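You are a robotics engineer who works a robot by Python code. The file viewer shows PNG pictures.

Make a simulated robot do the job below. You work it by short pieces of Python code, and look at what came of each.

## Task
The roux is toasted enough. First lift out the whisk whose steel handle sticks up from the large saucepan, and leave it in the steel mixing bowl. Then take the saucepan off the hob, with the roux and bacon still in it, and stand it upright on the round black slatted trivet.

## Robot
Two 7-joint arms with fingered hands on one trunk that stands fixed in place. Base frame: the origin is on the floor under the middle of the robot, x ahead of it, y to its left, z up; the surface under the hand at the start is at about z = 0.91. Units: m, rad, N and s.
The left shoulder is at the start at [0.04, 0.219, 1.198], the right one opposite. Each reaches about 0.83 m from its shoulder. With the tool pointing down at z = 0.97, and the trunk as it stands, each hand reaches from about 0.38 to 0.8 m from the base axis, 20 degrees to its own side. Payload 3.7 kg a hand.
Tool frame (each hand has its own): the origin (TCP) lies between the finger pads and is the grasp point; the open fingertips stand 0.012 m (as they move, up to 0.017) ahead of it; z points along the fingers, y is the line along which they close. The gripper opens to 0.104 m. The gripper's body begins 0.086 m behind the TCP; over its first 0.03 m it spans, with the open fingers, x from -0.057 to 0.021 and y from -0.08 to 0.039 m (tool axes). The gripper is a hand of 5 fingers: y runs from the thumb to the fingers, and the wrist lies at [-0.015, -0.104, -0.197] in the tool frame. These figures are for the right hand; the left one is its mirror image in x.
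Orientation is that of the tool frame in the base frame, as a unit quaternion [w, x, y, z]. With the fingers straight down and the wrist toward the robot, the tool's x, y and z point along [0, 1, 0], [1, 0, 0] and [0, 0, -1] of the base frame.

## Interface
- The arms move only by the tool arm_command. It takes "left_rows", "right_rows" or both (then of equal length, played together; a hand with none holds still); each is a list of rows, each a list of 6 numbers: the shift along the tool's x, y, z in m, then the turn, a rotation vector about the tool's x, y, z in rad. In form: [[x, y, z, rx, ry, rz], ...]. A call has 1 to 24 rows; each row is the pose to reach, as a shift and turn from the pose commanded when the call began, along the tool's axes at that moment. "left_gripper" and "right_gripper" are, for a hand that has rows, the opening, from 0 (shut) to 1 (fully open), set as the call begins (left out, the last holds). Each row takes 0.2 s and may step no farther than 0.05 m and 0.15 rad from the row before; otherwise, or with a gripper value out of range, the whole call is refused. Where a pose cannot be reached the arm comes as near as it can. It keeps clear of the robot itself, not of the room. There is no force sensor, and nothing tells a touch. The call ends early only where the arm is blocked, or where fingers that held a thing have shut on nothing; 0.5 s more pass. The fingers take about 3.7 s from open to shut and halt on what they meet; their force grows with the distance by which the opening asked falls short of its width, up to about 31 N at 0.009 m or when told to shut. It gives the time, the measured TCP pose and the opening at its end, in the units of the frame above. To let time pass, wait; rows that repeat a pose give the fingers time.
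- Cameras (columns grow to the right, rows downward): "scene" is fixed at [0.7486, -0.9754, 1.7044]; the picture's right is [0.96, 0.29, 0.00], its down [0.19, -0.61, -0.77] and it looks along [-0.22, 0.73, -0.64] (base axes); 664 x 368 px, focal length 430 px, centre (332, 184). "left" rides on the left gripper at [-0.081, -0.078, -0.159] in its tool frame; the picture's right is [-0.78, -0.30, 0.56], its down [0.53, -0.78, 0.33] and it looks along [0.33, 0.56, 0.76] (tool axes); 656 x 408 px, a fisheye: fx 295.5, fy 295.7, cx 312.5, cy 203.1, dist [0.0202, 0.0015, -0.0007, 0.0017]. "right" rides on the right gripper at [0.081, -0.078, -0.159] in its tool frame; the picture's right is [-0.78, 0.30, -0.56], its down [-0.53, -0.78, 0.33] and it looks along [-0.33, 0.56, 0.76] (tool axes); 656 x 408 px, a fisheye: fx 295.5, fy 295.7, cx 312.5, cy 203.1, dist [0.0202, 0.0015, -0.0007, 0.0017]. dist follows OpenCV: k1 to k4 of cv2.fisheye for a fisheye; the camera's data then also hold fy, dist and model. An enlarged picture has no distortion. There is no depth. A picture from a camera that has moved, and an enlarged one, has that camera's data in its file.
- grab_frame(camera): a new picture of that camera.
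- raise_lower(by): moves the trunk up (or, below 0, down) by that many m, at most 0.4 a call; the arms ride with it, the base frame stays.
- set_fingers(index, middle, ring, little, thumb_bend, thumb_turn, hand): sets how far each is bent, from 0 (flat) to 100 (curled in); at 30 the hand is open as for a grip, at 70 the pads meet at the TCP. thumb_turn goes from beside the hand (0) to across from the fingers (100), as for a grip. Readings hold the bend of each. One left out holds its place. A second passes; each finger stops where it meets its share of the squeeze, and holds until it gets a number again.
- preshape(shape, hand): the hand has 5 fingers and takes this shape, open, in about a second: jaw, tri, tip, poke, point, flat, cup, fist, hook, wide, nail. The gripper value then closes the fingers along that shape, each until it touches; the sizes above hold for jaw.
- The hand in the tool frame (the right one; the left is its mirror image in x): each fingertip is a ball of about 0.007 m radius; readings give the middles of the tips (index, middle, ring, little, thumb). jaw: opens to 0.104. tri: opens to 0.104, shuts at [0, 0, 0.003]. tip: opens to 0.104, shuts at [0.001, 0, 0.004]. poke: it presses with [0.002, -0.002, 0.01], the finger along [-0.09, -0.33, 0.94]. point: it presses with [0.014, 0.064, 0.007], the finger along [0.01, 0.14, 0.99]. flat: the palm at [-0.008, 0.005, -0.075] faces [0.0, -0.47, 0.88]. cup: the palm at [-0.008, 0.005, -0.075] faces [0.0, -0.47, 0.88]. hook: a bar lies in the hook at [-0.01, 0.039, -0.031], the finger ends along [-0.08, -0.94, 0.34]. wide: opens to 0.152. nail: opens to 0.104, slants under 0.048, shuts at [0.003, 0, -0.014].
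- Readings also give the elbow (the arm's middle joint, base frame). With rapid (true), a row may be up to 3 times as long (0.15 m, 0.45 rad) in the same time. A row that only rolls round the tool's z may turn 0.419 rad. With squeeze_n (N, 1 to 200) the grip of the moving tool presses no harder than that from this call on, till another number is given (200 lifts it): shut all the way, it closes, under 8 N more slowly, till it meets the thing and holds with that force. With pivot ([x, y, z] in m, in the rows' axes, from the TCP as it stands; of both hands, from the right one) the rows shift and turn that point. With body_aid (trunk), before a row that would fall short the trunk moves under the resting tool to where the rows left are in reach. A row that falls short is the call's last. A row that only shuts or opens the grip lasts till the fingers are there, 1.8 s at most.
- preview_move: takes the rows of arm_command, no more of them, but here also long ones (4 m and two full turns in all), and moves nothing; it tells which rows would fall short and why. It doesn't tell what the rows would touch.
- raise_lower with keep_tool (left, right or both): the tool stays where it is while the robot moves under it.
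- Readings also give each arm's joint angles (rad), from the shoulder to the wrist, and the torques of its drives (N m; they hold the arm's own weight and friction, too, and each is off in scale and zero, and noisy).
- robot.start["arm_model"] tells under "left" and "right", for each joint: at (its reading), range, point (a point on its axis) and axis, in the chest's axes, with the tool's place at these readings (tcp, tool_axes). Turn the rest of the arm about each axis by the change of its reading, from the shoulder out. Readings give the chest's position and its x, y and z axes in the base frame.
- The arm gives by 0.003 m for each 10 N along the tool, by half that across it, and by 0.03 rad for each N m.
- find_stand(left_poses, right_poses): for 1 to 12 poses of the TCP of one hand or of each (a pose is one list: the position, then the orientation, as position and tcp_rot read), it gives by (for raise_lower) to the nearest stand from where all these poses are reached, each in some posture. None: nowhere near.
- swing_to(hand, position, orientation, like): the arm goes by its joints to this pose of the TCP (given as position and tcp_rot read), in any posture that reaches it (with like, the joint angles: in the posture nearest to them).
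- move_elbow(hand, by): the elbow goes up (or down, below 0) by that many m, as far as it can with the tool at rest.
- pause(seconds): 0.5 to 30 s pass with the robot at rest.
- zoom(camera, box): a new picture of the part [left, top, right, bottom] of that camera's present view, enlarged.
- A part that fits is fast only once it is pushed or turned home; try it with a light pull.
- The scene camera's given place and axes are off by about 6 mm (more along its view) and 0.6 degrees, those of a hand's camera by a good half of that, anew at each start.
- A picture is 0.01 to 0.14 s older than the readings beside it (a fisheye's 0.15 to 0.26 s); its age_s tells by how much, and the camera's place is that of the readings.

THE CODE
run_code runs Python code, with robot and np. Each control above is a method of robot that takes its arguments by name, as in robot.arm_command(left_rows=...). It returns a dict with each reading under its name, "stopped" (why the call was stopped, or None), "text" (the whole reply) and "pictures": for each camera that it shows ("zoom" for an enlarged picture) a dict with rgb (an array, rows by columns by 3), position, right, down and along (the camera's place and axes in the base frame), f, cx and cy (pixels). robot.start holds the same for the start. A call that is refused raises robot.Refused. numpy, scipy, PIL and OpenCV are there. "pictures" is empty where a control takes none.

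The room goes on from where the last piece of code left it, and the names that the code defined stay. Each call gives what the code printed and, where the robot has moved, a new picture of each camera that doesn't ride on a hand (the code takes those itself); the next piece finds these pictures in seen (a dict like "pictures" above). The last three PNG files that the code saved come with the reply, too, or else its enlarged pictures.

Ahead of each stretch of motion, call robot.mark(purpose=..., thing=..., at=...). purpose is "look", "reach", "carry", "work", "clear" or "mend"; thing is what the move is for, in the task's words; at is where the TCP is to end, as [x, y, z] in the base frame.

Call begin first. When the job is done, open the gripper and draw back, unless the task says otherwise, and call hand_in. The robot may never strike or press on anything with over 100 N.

Request:
begin()

```text
The code runs in /workdir/runs/start0.
t: 0.0
left_position: [0.4273, -0.0158, 1.2744]
left_tcp_rot: [0.0, 0.707, 0.707, 0.0]
left_gripper_width: 0.1035
left_shape: jaw
left_bend: [30.0, 30.0, 30.0, 30.0, 30.0, 97.0]
left_fingertips: [[-0.0066, 0.0578, 0.0025], [0.0113, 0.0584, 0.0042], [0.028, 0.06, -0.0004], [0.0434, 0.0568, -0.0193], [-0.0004, -0.059, 0.0028]]
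left_joint angles: [2.351, 0.267, -1.58, 1.625, 1.702, -1.588, 1.361]
left_joint torques: [11.55, 1.62, 5.26, -4.06, -0.73, 0.15, 0.01]
left_elbow: [0.2632, 0.2841, 1.4166]
right_position: [0.2652, -0.3327, 1.2738]
right_tcp_rot: [0.0, 0.707, 0.707, 0.0]
right_gripper_width: 0.104
right_shape: jaw
right_bend: [30.0, 30.0, 30.0, 30.0, 30.0, 97.0]
right_fingertips: [[0.0058, 0.0582, 0.0031], [-0.0108, 0.0587, 0.0035], [-0.0282, 0.0589, 0.0001], [-0.0431, 0.0573, -0.0186], [-0.0001, -0.0593, 0.0007]]
right_joint angles: [0.634, 1.953, 0.339, 2.149, -1.077, 1.616, -2.484]
right_joint torques: [3.02, 7.1, 4.51, -3.2, -0.56, -0.85, -0.03]
right_elbow: [-0.0209, -0.5113, 1.3079]
trunk travel left (down, up): [-0.435, 0.036]
chest position: [0.0002, -0.0031, 1.1987]
chest axes: [[1.0, -0.0002, -0.0008], [0.0002, 1.0, 0.0017], [0.0008, -0.0017, 1.0]]
at 0 s; pictures: scene
```

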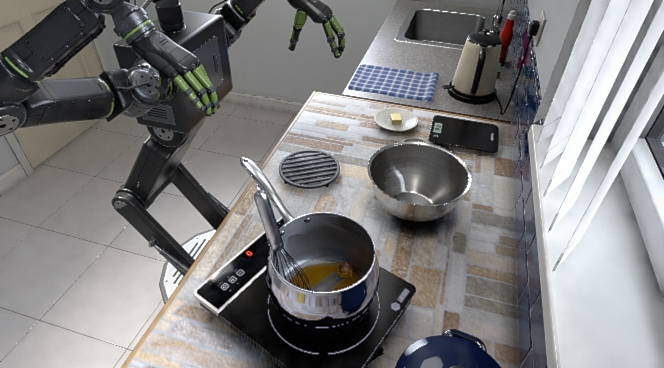

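```python
from PIL import Image
import json
print(robot.start.keys())
print(robot.start['arm_model'])
def save(p,name,scale=1):
    im=Image.fromarray(p['rgb'])
    if scale!=1: im=im.resize((int(im.width*scale),int(im.height*scale)),Image.LANCZOS)
    im.save(name)
P0={}
for c in ['scene','left','right']:
    r=robot.grab_frame(camera=c)
    P0[c]=r['pictures'][c]
    print({k:v for k,v in P0[c].items() if k!='rgb'})
    save(P0[c],c+'0.png',2)
```

```text
dict_keys(['stopped', 'text', 't', 'left_position', 'left_tcp_rot', 'left_gripper_width', 'left_shape', 'left_bend', 'left_fingertips', 'left_joint angles', 'left_joint torques', 'left_elbow', 'right_position', 'right_tcp_rot', 'right_gripper_width', 'right_shape', 'right_bend', 'right_fingertips', 'right_joint angles', 'right_joint torques', 'right_elbow', 'trunk travel left (down, up)', 'chest position', 'chest axes', 'pictures', 'arm_model'])
{'left': {'at': [2.35148, 0.26669, -1.58005, 1.62543, 1.70205, -1.58895, 1.36136], 'range': [[-1.15192, 2.96706], [-0.40143, 2.56563], [-2.56563, 2.56563], [0.03491, 2.51327], [-2.86234, 2.86234], [-2.00713, 2.00713], [-3.00197, 3.00197]], 'point': [[0.0391, 0.1526, 0.0004], [0.0391, 0.2211, 0.0002], [0.1042, 0.2463, 0.0649], [0.2601, 0.2858, 0.2192], [0.2886, 0.1985, 0.2464], [0.3197, 0.0039, 0.2749], [0.3528, 0.0038, 0.2311]], 'axis': [[0.0, -1.0, 0.0017], [-0.7043, 0.0012, 0.7099], [-0.6848, -0.2647, -0.679], [0.7026, 0.0077, -0.7116], [-0.1559, 0.9773, -0.1433], [-0.7803, -0.2108, -0.5888], [-0.6027, 0.0023, 0.7979]], 'slides': [False, False, False, False, False, False, False], 'tcp': [0.4243, -0.0117, 0.0779], 'tool_axes': [[-0.0009, 1.0, -0.0036], [1.0, 0.0009, 0.0011], [0.0011, -0.0036, -1.0]]}, 'right': {'at': [0.63425, 1.95285, 0.33842, 2.14867, -1.07617, 1.61635, -2.4843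], 'range': [[-1.15192, 2.96706], [-0.40143, 2.56563], [-2.56563, 2.56563], [0.03491, 2.51327], [-2.86234, 2.86234], [-2.00713, 2.00713], [-3.00197, 3.00197]], 'point': [[0.0391, -0.1486, 0.0009], [0.0391, -0.2171, 0.001], [0.018, -0.3054, 0.0297], [-0.0196, -0.5088, 0.1128], [0.0396, -0.4657, 0.1746], [0.1598, -0.3439, 0.2765], [0.193, -0.344, 0.2326]], 'axis': [[0.0, -1.0, 0.0017], [-0.8051, -0.001, -0.5931], [-0.2212, -0.9274, 0.3017], [-0.7865, 0.3526, 0.5071], [0.6038, 0.6114, 0.5114], [-0.4875, 0.7909, -0.3699], [0.6025, -0.0019, -0.7981]], 'slides': [False, False, False, False, False, False, False], 'tcp': [0.2644, -0.3294, 0.0793], 'tool_axes': [[0.0002, 1.0, -0.0023], [1.0, -0.0002, 0.0008], [0.0008, -0.0023, -1.0]]}}
{'position': array([ 0.7486, -0.9754,  1.7044]), 'right': array([0.9572, 0.2894, 0.    ]), 'down': array([ 0.1857, -0.6143, -0.7669]), 'along': array([-0.2219,  0.7341, -0.6418]), 'f': 430.1, 'cx': 332.0, 'cy': 184.0, 'age_s': 0.109}
{'position': array([ 0.3494, -0.0968,  1.4328]), 'right': array([-0.296 , -0.7771, -0.5555]), 'down': array([-0.7778,  0.5336, -0.332 ]), 'along': array([ 0.5544,  0.3338, -0.7624]), 'f': 295.5, 'cx': 312.5, 'cy': 203.1, 'fy': 295.7, 'dist': array([ 0.0202,  0.0015, -0.0007,  0.0017]), 'model': 'fisheye', 'age_s': 0.238}
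{'position': array([ 0.1886, -0.2533,  1.4329]), 'right': array([ 0.2974, -0.777 ,  0.5549]), 'down': array([-0.7773, -0.5345, -0.3319]), 'along': array([ 0.5545, -0.3326, -0.7628]), 'f': 295.5, 'cx': 312.5, 'cy': 203.1, 'fy': 295.7, 'dist': array([ 0.0202,  0.0015, -0.0007,  0.0017]), 'model': 'fisheye', 'age_s': 0.181}
at 0 s; pictures: scene0.png, left0.png, right0.png
```

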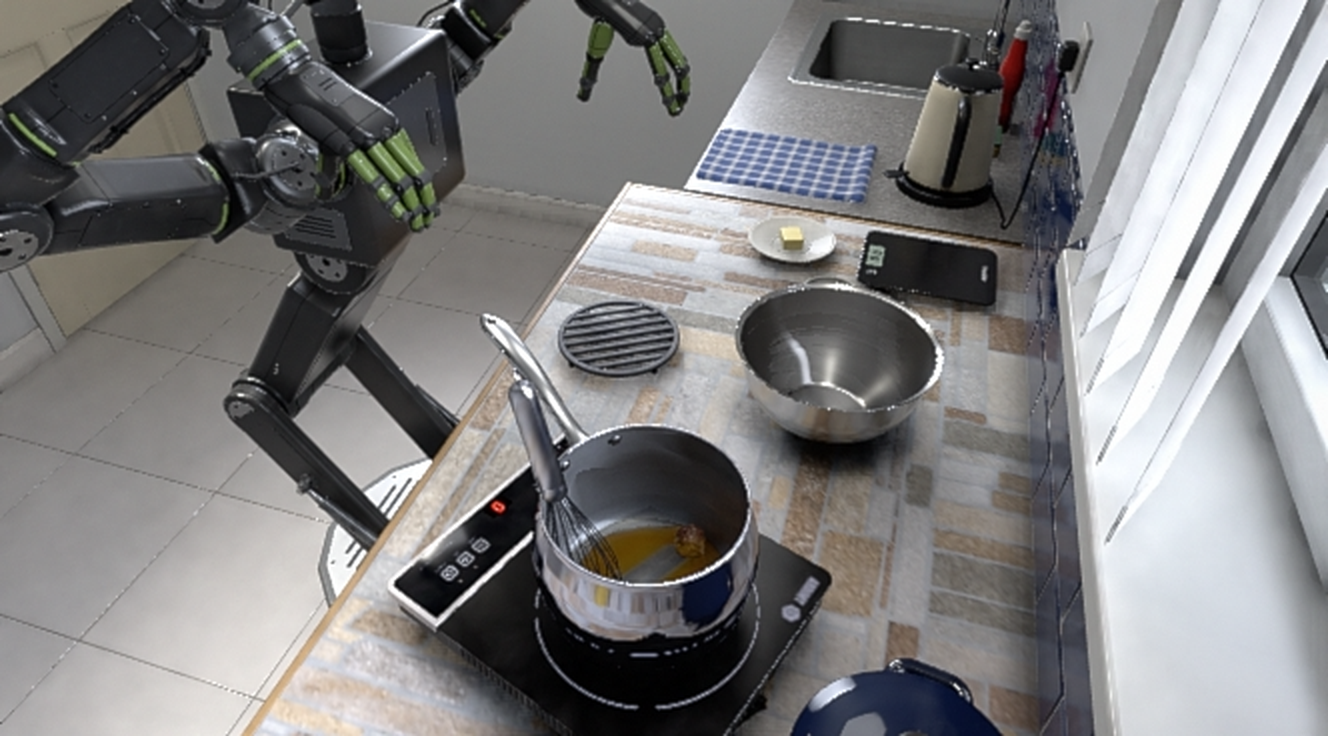

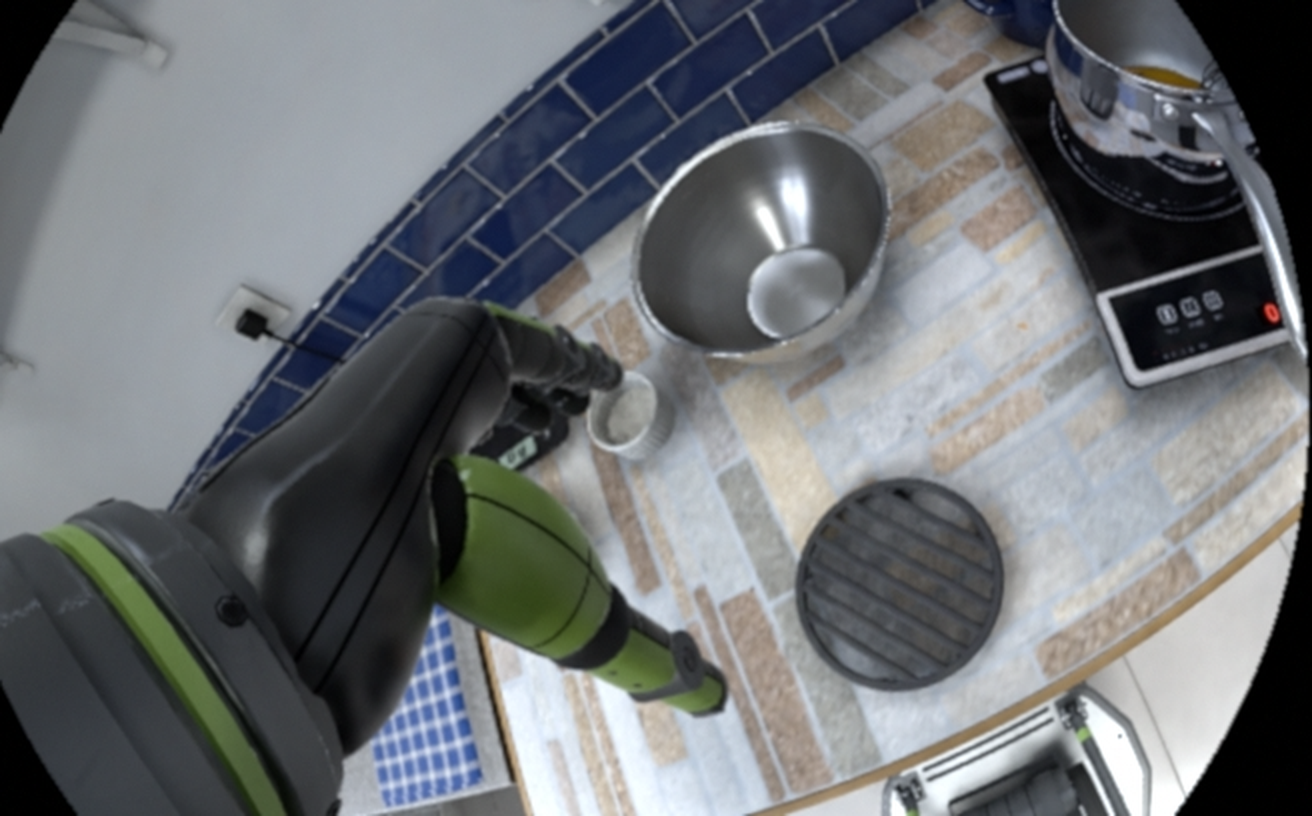

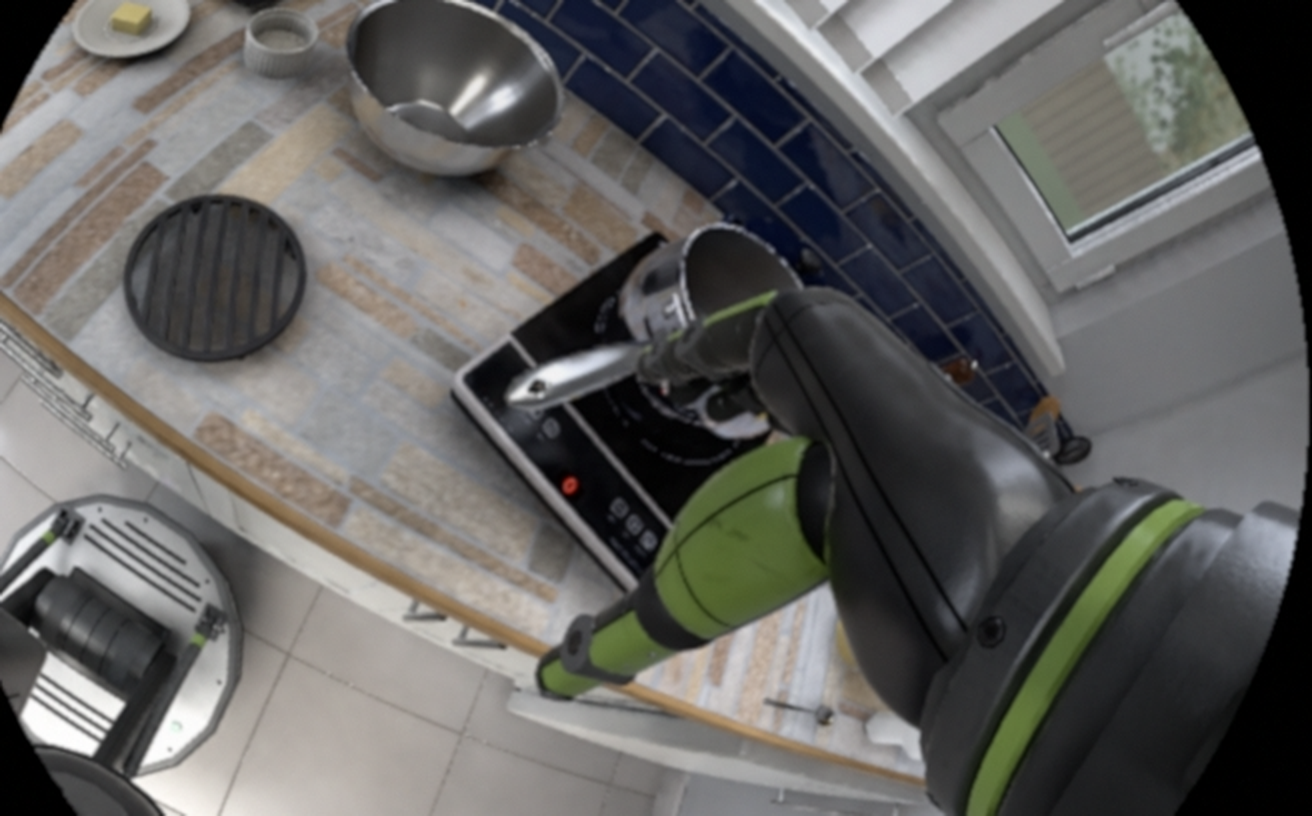

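```python
Z={}
def zoom(c,box,name,scale=1):
    r=robot.zoom(camera=c,box=box)
    p=r['pictures']['zoom']
    Z[name]=p
    print(name,p['rgb'].shape,{k:v for k,v in p.items() if k!='rgb'})
    save(p,name+'.png',scale)
    return p
zoom('scene',[220,140,400,330],'s_pan')
zoom('scene',[230,145,330,245],'s_h')
zoom('scene',[250,205,350,305],'s_w')
```

```text
s_pan (368, 664, 3) {'position': array([ 0.7486, -0.9754,  1.7044]), 'right': array([0.9572, 0.2894, 0.    ]), 'down': array([ 0.1857, -0.6143, -0.7669]), 'along': array([-0.2219,  0.7341, -0.6418]), 'f': 833.0, 'cx': 374.6, 'cy': 85.2, 'age_s': 0.109}
s_h (368, 664, 3) {'position': array([ 0.7486, -0.9754,  1.7044]), 'right': array([0.9572, 0.2894, 0.    ]), 'down': array([ 0.1857, -0.6143, -0.7669]), 'along': array([-0.2219,  0.7341, -0.6418]), 'f': 1582.6, 'cx': 523.4, 'cy': 143.5, 'age_s': 0.109}
s_w (368, 664, 3) {'position': array([ 0.7486, -0.9754,  1.7044]), 'right': array([0.9572, 0.2894, 0.    ]), 'down': array([ 0.1857, -0.6143, -0.7669]), 'along': array([-0.2219,  0.7341, -0.6418]), 'f': 1582.6, 'cx': 449.8, 'cy': -77.3, 'age_s': 0.109}
at 0 s; pictures: s_pan.png, s_h.png, s_w.png
```

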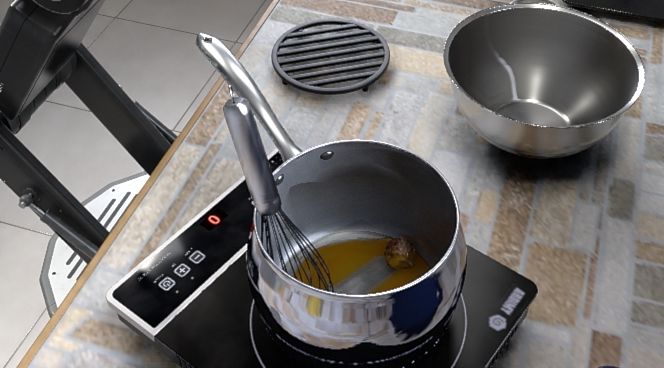

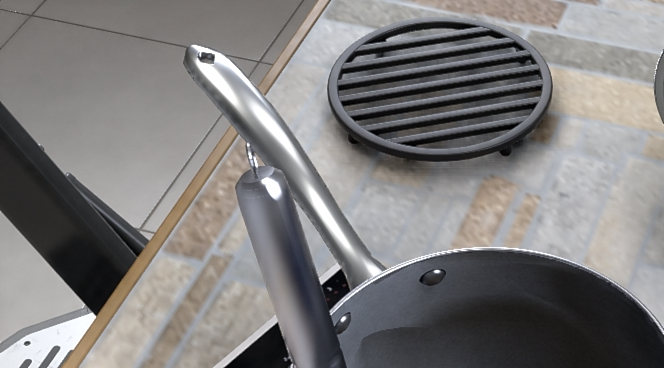

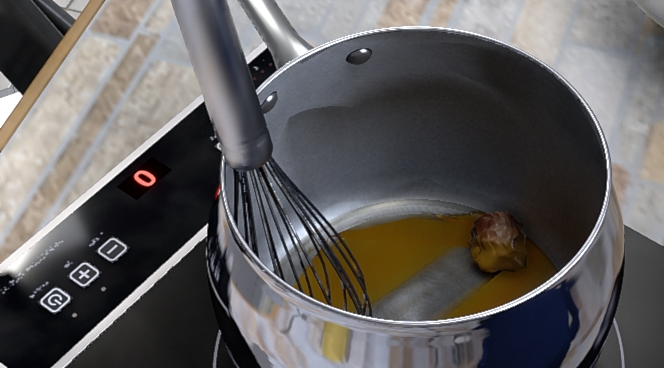

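```python
import cv2
from scipy.spatial.transform import Rotation as Rot
from scipy.optimize import least_squares
def ray(p,u,v):
    if p.get('model')=='fisheye':
        K=np.array([[p['f'],0,p['cx']],[0,p['fy'],p['cy']],[0,0,1.]])
        xy=cv2.fisheye.undistortPoints(np.array([[[u,v]]],float),K,np.array(p['dist'],float)).ravel()
    else:
        xy=np.array([(u-p['cx'])/p['f'],(v-p['cy'])/p.get('fy',p['f'])])
    d=xy[0]*np.array(p['right'])+xy[1]*np.array(p['down'])+np.array(p['along'])
    return np.array(p['position']),d/np.linalg.norm(d)
def proj(p,X):
    X=np.atleast_2d(X)-np.array(p['position'])
    c=np.stack([X@np.array(p['right']),X@np.array(p['down']),X@np.array(p['along'])],1)
    if p.get('model')=='fisheye':
        r=np.hypot(c[:,0],c[:,1]);th=np.arctan2(r,c[:,2]);k=p['dist']
        td=th*(1+k[0]*th**2+k[1]*th**4+k[2]*th**6+k[3]*th**8)
        return np.stack([p['cx']+p['f']*td*c[:,0]/r,p['cy']+p['fy']*td*c[:,1]/r],1)
    return np.stack([p['cx']+p['f']*c[:,0]/c[:,2],p['cy']+p.get('fy',p['f'])*c[:,1]/c[:,2]],1)
def onz(p,u,v,z):
    o,d=ray(p,u,v);return o+d*(z-o[2])/d[2]
def tri(obs):
    A=np.zeros((3,3));b=np.zeros(3);rs=[]
    for p,u,v in obs:
        o,d=ray(p,u,v);M=np.eye(3)-np.outer(d,d);A+=M;b+=M@o;rs.append((o,M))
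    X=np.linalg.solve(A,b)
    return X,[float(np.linalg.norm(M@(X-o))) for o,M in rs]
np.set_printoptions(precision=4,suppress=True)
zoom('left',[500,0,656,190],'l_pan',2)
zoom('right',[230,100,410,240],'r_pan',2)
zoom('right',[240,150,340,220],'r_h',2)
```

```text
l_pan (656, 656, 3) {'position': array([ 0.3494, -0.0968,  1.4328]), 'right': array([-0.296 , -0.7771, -0.5555]), 'down': array([-0.7778,  0.5336, -0.332 ]), 'along': array([ 0.5544,  0.3338, -0.7624]), 'f': 313.3, 'cx': -16.1, 'cy': 671.8, 'age_s': 0.238}
r_pan (656, 656, 3) {'position': array([ 0.1886, -0.2533,  1.4329]), 'right': array([ 0.2974, -0.777 ,  0.5549]), 'down': array([-0.7773, -0.5345, -0.3319]), 'along': array([ 0.5545, -0.3326, -0.7628]), 'f': 1002.9, 'cx': 298.7, 'cy': 451.3, 'age_s': 0.181}
r_h (656, 656, 3) {'position': array([ 0.1886, -0.2533,  1.4329]), 'right': array([ 0.2974, -0.777 ,  0.5549]), 'down': array([-0.7773, -0.5345, -0.3319]), 'along': array([ 0.5545, -0.3326, -0.7628]), 'f': 1889.7, 'cx': 477.7, 'cy': 447.3, 'age_s': 0.181}
at 0 s; pictures: l_pan.png, r_pan.png, r_h.png
```

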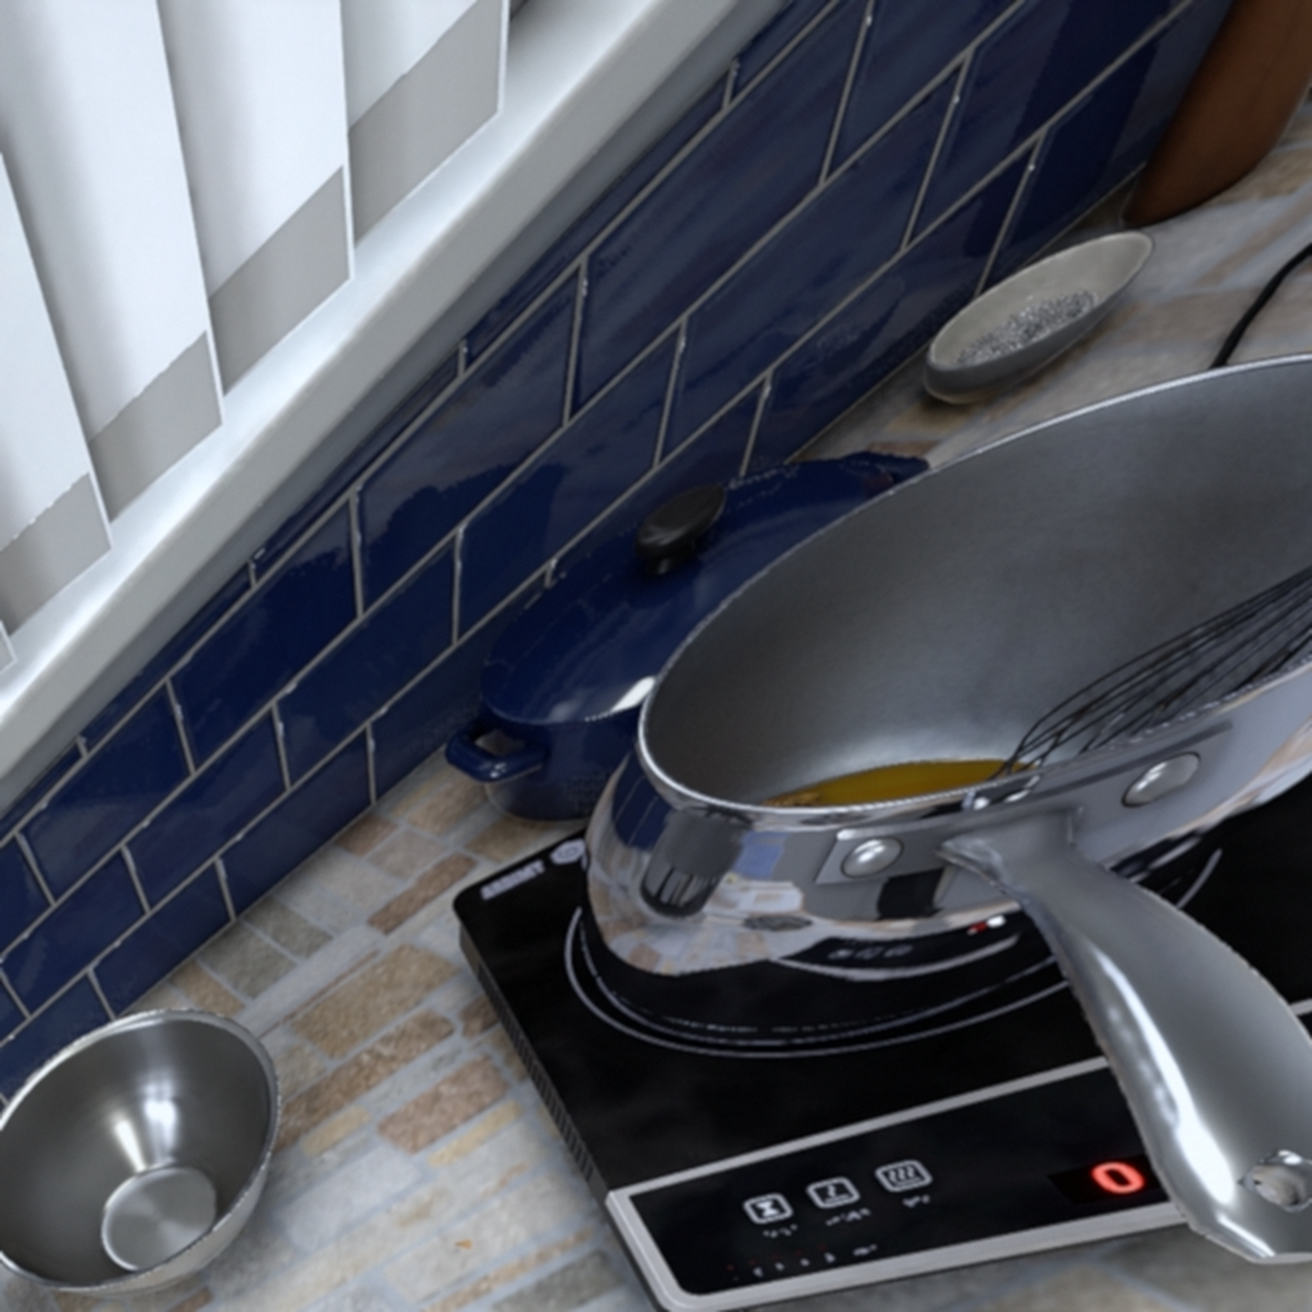

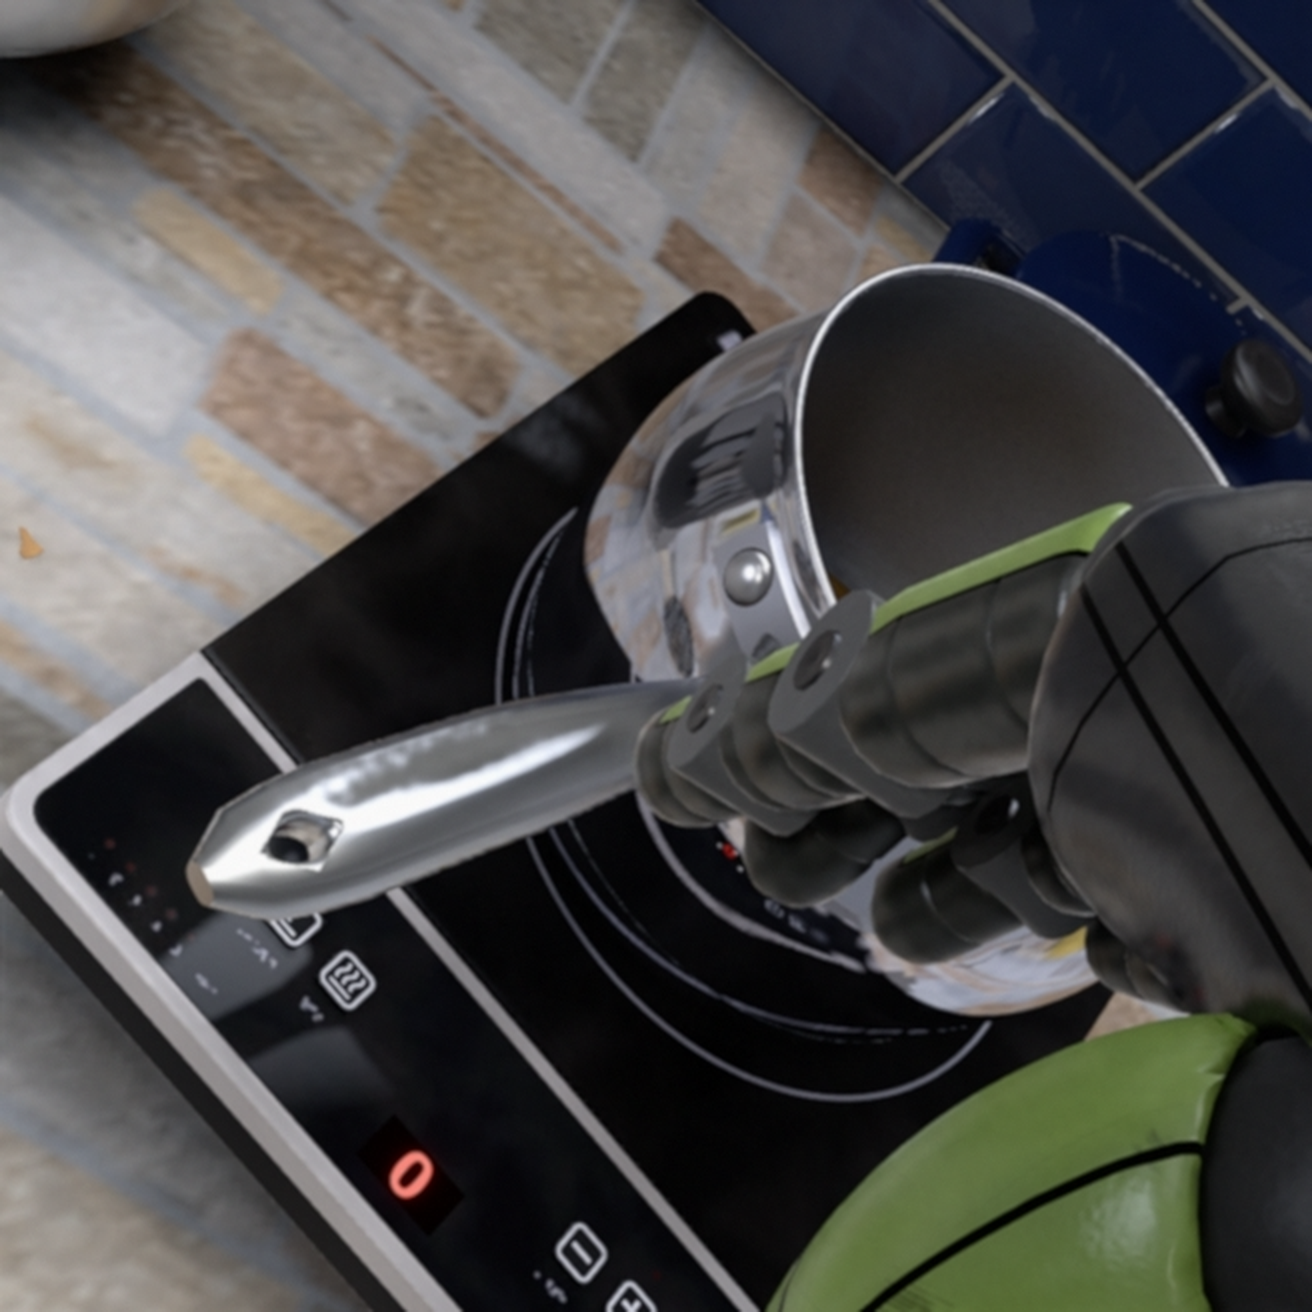

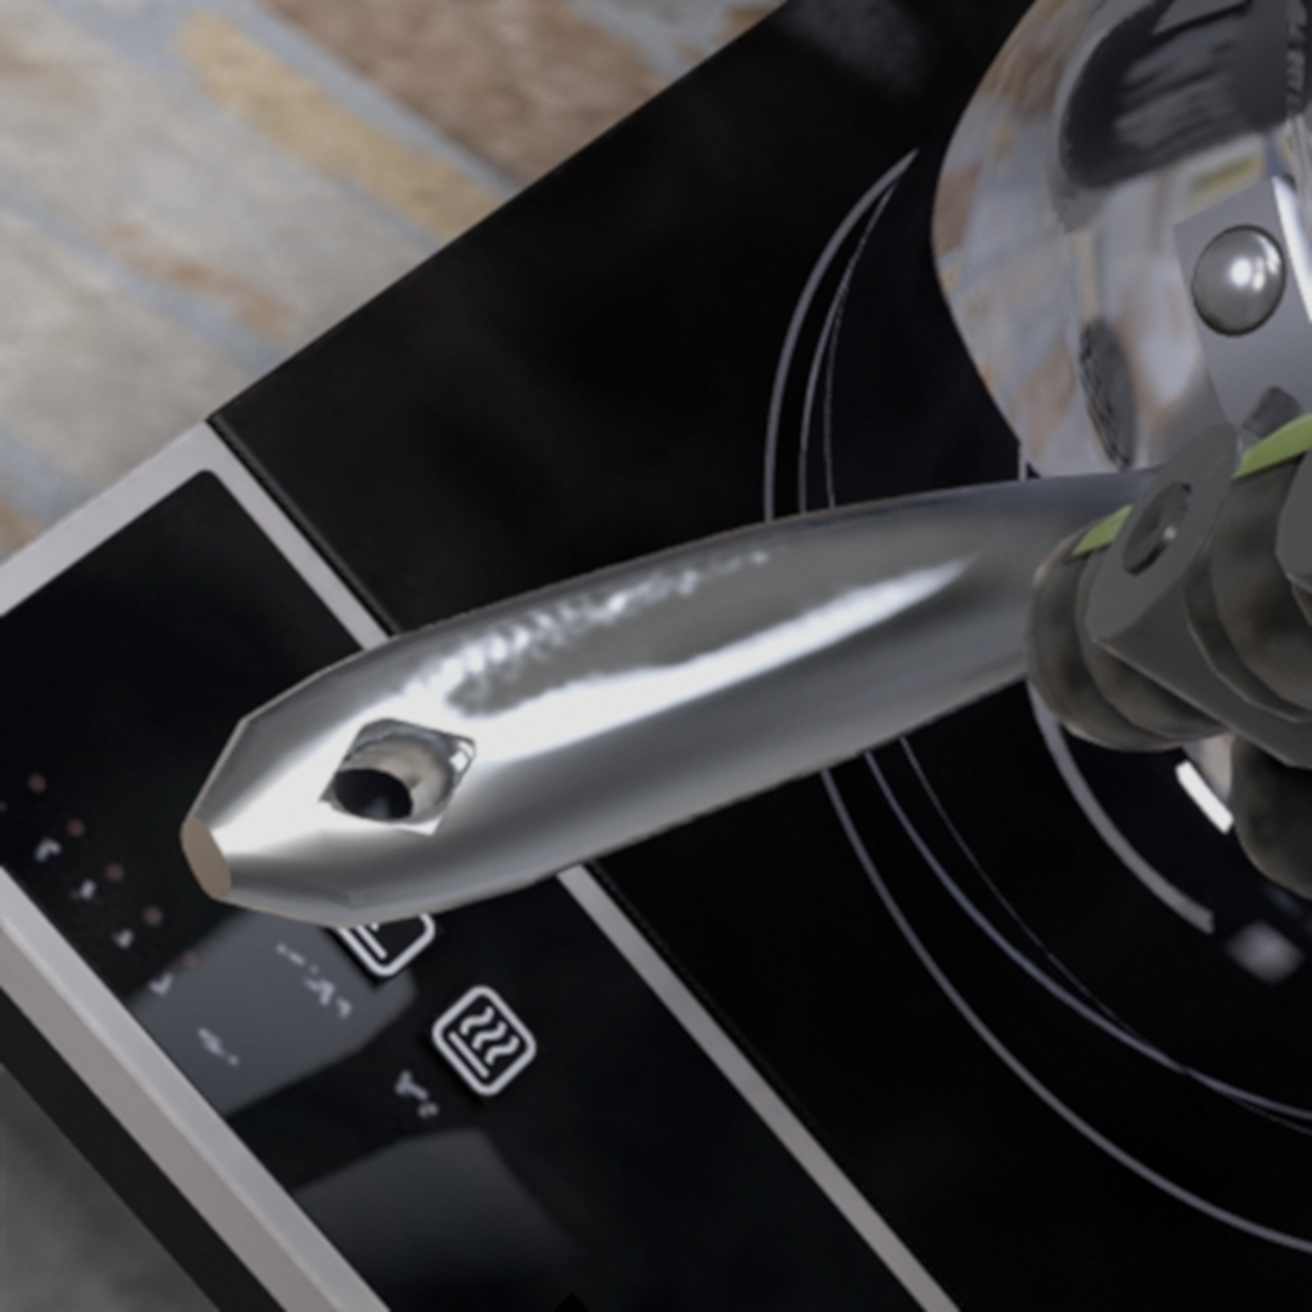

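```python
zoom('left',[580,20,656,130],'l_w',2)
zoom('left',[385,225,515,355],'l_tr',2)
zoom('right',[50,85,165,195],'r_tr',2)
```

```text
l_w (656, 656, 3) {'position': array([ 0.3494, -0.0968,  1.4328]), 'right': array([-0.296 , -0.7771, -0.5555]), 'down': array([-0.7778,  0.5336, -0.332 ]), 'along': array([ 0.5544,  0.3338, -0.7624]), 'f': 364.9, 'cx': -126.6, 'cy': 782.3, 'age_s': 0.238}
l_tr (656, 656, 3) {'position': array([ 0.3494, -0.0968,  1.4328]), 'right': array([-0.296 , -0.7771, -0.5555]), 'down': array([-0.7778,  0.5336, -0.332 ]), 'along': array([ 0.5544,  0.3338, -0.7624]), 'f': 1011.9, 'cx': -253.8, 'cy': -51.3, 'age_s': 0.238}
r_tr (656, 656, 3) {'position': array([ 0.1886, -0.2533,  1.4329]), 'right': array([ 0.2974, -0.777 ,  0.5549]), 'down': array([-0.7773, -0.5345, -0.3319]), 'along': array([ 0.5545, -0.3326, -0.7628]), 'f': 879.7, 'cx': 1132.6, 'cy': 595.7, 'age_s': 0.181}
at 0 s; pictures: l_w.png, l_tr.png, r_tr.png
```

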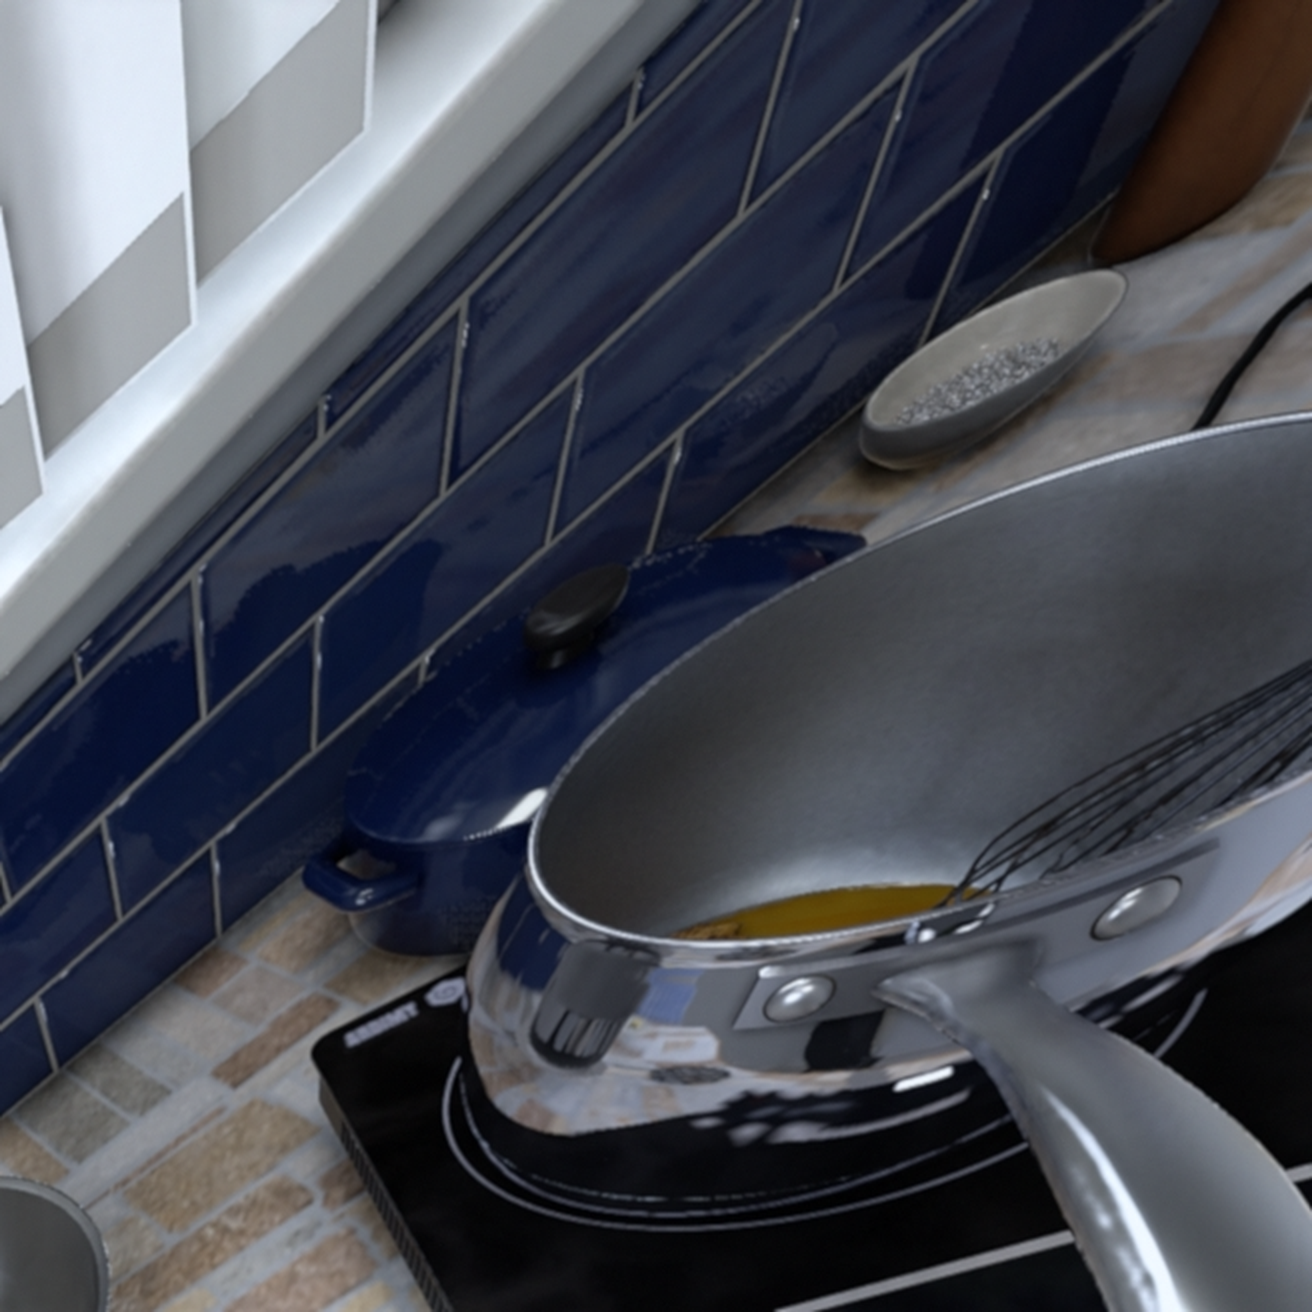

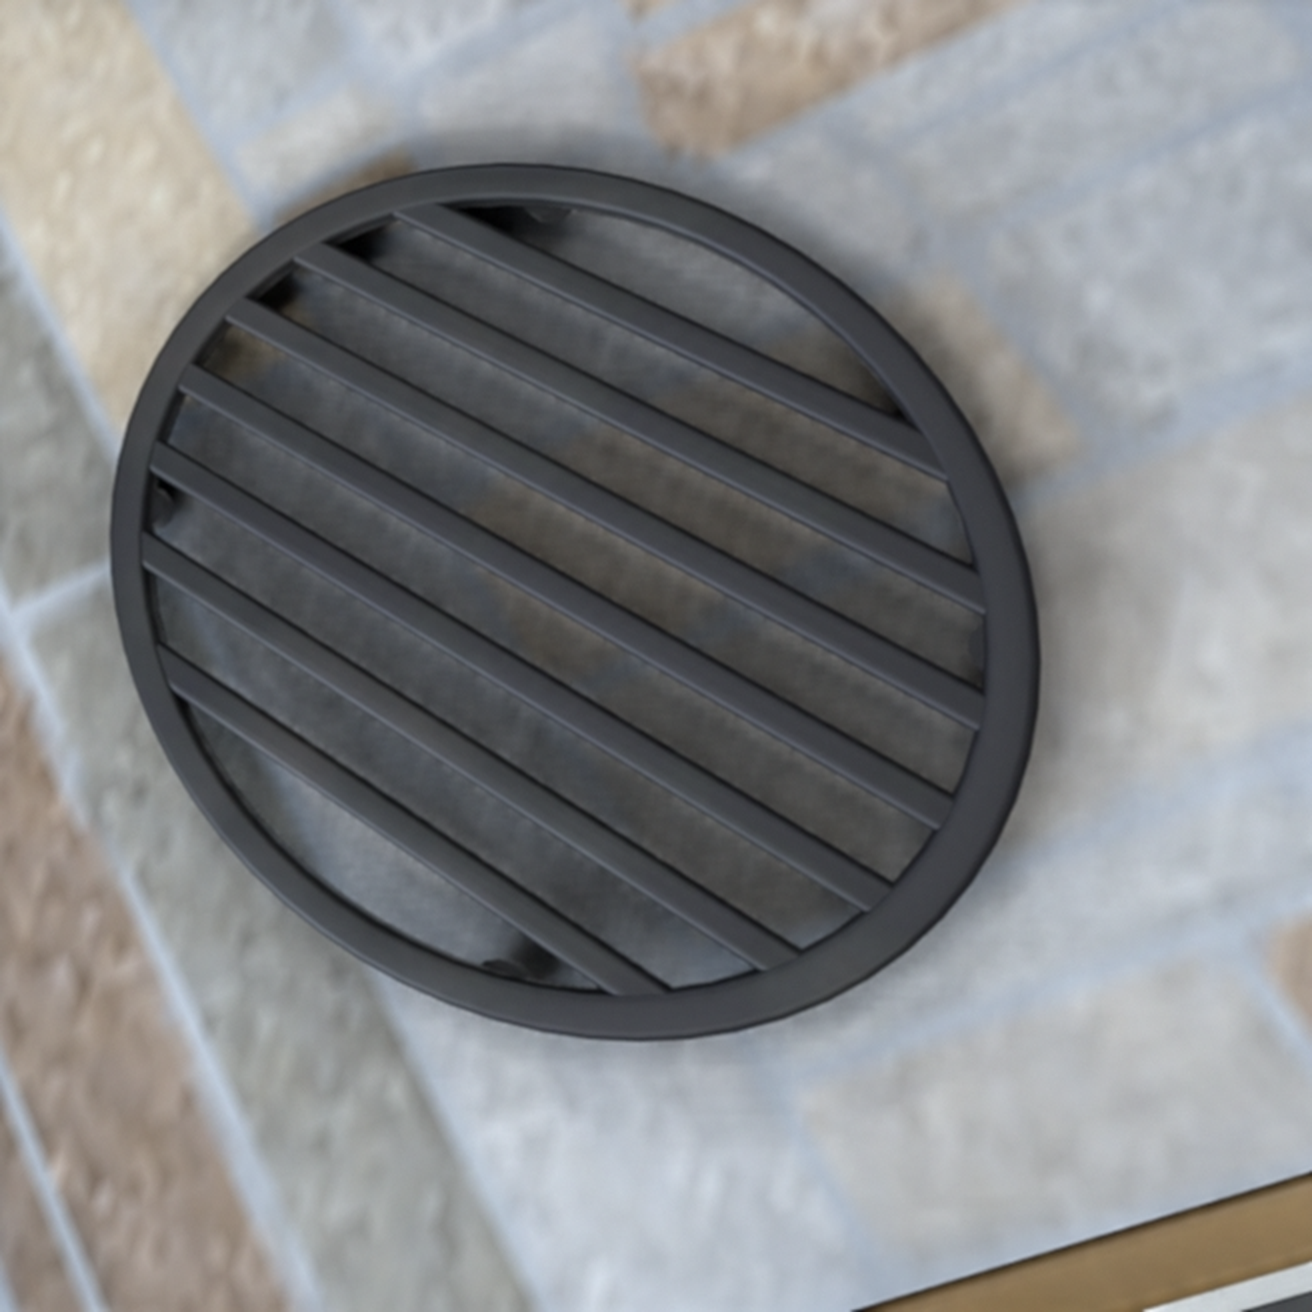

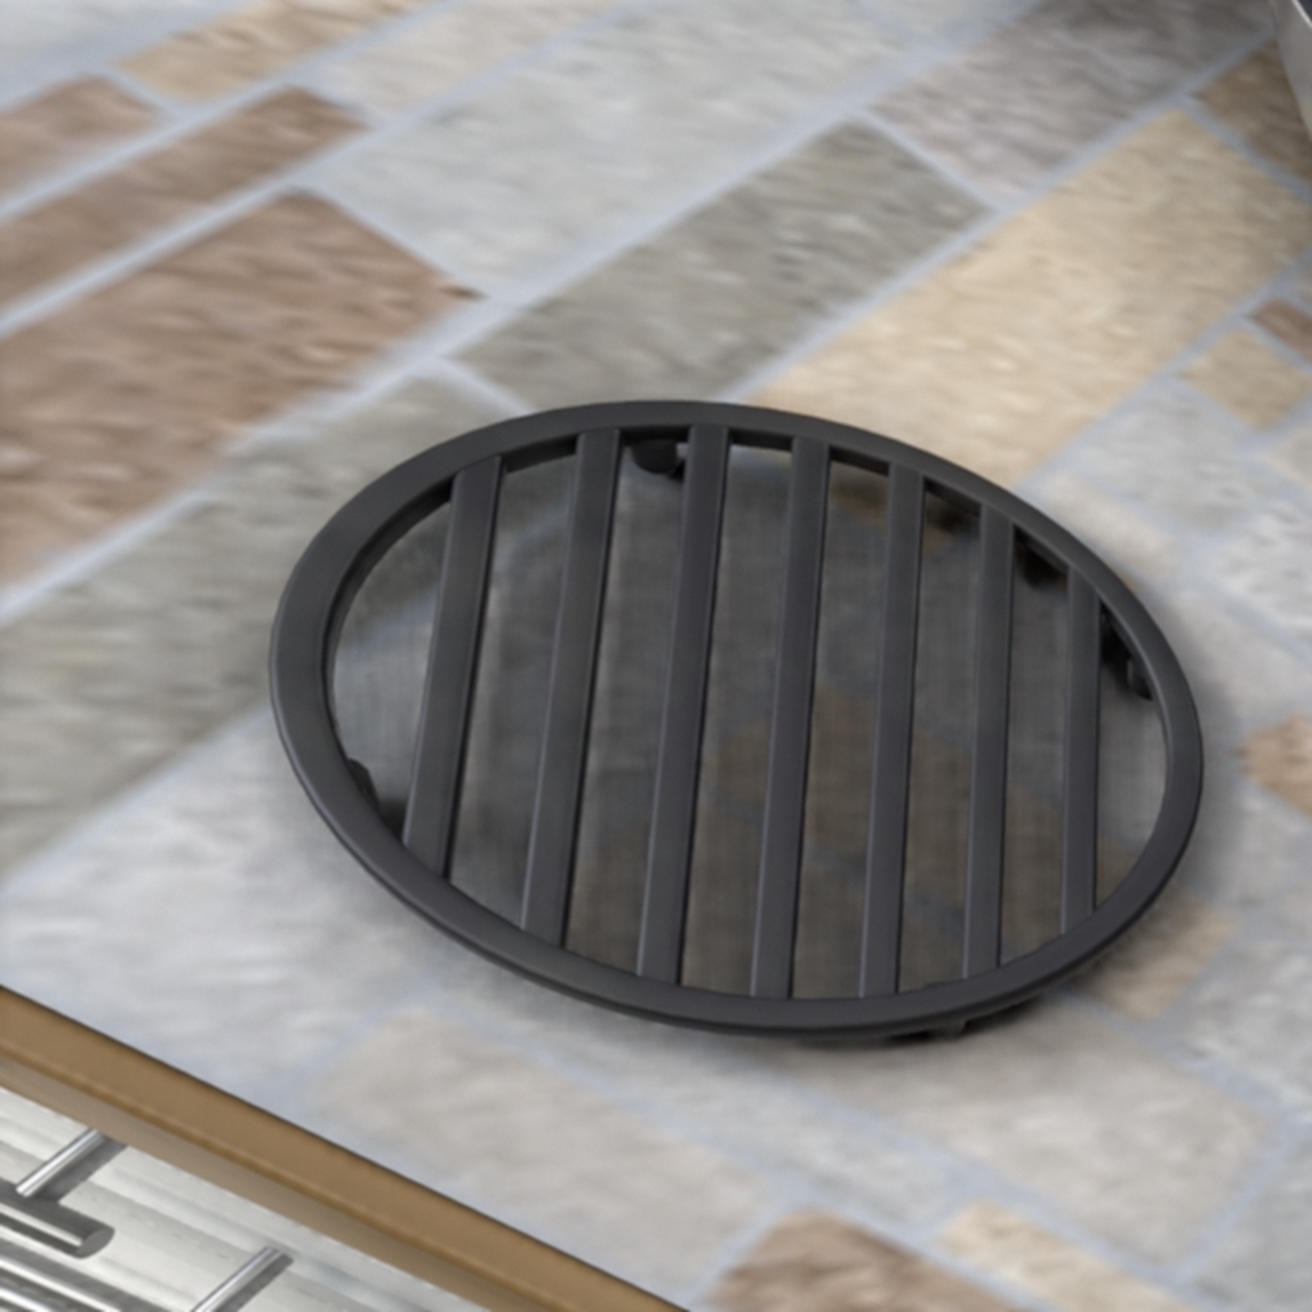

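```python
def H(n,u,v): return (Z[n],u/2,v/2)
def S(n,u,v): return (Z[n],u,v)
print('triv far',tri([H('l_tr',190,382),H('r_tr',811,441)]))
print('triv near',tri([H('l_tr',945,812),H('r_tr',773,997)]))
print('table pt',tri([H('l_tr',10,620),H('r_tr',432,362)]))
print('hole',tri([H('r_h',400,775),H('l_pan',1283,1180),S('s_h',206,56)]))
print('hole lr',tri([H('r_h',400,775),H('l_pan',1283,1180)]))
print('zero',tri([H('r_pan',411,1175),H('l_pan',1117,1178),S('s_w',145,178)]))
print('zero lr',tri([H('r_pan',411,1175),H('l_pan',1117,1178)]))
print('rivet',tri([H('r_pan',748,576),H('l_pan',872,857)]))
print('crumb',tri([H('r_pan',30,545),H('l_pan',463,1245)]))
print('hob corner',tri([H('r_pan',203,651),H('l_pan',609,1194)]))
def fitcircle(obs,x0):
    def res(x):
        return [np.linalg.norm(onz(p,u,v,x[2])[:2]-x[:2])-x[3] for p,u,v in obs]
    r=least_squares(res,x0);return r.x,np.round(r.fun,4)
rim=[S('s_w',*a) for a in [(420,27),(330,42),(500,40),(570,85),(609,160),(590,235),(520,298),(400,324),(300,295),(240,240),(221,190)]]+\
 [H('r_pan',*a) for a in [(940,265),(850,295),(803,380),(805,500),(830,590),(1050,300),(1150,385),(1220,475)]]+\
 [H('l_pan',*a) for a in [(640,735),(690,795),(800,812),(1000,785),(1200,700),(700,630),(850,515),(1050,420),(1250,365)]]
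print('rim',fitcircle(rim,[.55,-.4,1.1,.1]))
tv=[S('s_h',*a) for a in [(329,90),(440,18),(552,85),(440,157),(370,35),(520,40),(360,135),(520,135)]]+\
 [H('l_tr',*a) for a in [(112,540),(510,164),(1039,660),(640,1039),(250,255),(880,320),(940,920),(280,900)]]+\
 [H('r_tr',*a) for a in [(271,660),(660,401),(1203,760),(810,1030)]]
print('trivet',fitcircle(tv,[.4,0,.93,.09]))
zoom('left',[305,50,455,195],'l_b',2)
zoom('right',[165,0,290,95],'r_b',2)
zoom('scene',[360,130,480,230],'s_b',2)
```

```text
triv far (array([ 0.4778, -0.0068,  0.9418]), [0.0028138627004396038, 0.0028138627004394377])
triv near (array([ 0.3475, -0.0921,  0.938 ]), [0.002442775260960234, 0.0024427752609602563])
table pt (array([0.4519, 0.0647, 0.9194]), [0.0025087683865394244, 0.0025087683865395475])
hole (array([ 0.3656, -0.3203,  1.1529]), [0.0023234469540258395, 0.006192822583376401, 0.007282283217308393])
hole lr (array([ 0.3714, -0.3216,  1.1463]), [0.001297414999081778, 0.0012974149990817659])
zero (array([ 0.4032, -0.4272,  0.9854]), [0.004427653795498229, 0.0054510086819397514, 0.00901386079091226])
zero lr (array([ 0.4083, -0.4267,  0.9818]), [0.001678430446479293, 0.0016784304464793098])
rivet (array([ 0.5359, -0.4029,  1.1019]), [0.0013974017779049414, 0.0013974017779047156])
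crumb (array([ 0.5495, -0.2619,  0.9192]), [0.0028074509321198097, 0.00280745093211971])
hob corner (array([ 0.5101, -0.3128,  0.9792]), [0.0029872168364183955, 0.0029872168364183556])
rim (array([ 0.5884, -0.4839,  1.1217,  0.0943]), array([-0.0011,  0.0025, -0.003 , -0.006 , -0.0057, -0.005 , -0.0019,
        0.0022,  0.0036,  0.0049,  0.0057,  0.004 ,  0.0018, -0.0007,
       -0.004 , -0.0054,  0.0052,  0.0036,  0.0033,  0.0062,  0.0055,
        0.0034,  0.0009, -0.0087,  0.0014, -0.0015, -0.0041, -0.0073]))
trivet (array([ 0.4078, -0.0516,  0.944 ,  0.0865]), array([ 0.0067,  0.0016, -0.0051,  0.0034,  0.0053, -0.0067,  0.0043,
       -0.001 ,  0.0045,  0.0009, -0.0055, -0.0024,  0.0028, -0.0041,
       -0.0047,  0.0021, -0.0041,  0.0017,  0.0036, -0.0031]))
l_b (656, 656, 3) {'position': array([ 0.3494, -0.0968,  1.4328]), 'right': array([-0.296 , -0.7771, -0.5555]), 'down': array([-0.7778,  0.5336, -0.332 ]), 'along': array([ 0.5544,  0.3338, -0.7624]), 'f': 1089.2, 'cx': 30.0, 'cy': 678.5, 'age_s': 0.238}
r_b (656, 656, 3) {'position': array([ 0.1886, -0.2533,  1.4329]), 'right': array([ 0.2974, -0.777 ,  0.5549]), 'down': array([-0.7773, -0.5345, -0.3319]), 'along': array([ 0.5545, -0.3326, -0.7628]), 'f': 1148.0, 'cx': 747.1, 'cy': 1061.8, 'age_s': 0.181}
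s_b (368, 664, 3) {'position': array([ 0.7486, -0.9754,  1.7044]), 'right': array([0.9572, 0.2894, 0.    ]), 'down': array([ 0.1857, -0.6143, -0.7669]), 'along': array([-0.2219,  0.7341, -0.6418]), 'f': 1582.6, 'cx': 8.2, 'cy': 198.7, 'age_s': 0.109}
at 0 s; pictures: l_b.png, r_b.png, s_b.png
```

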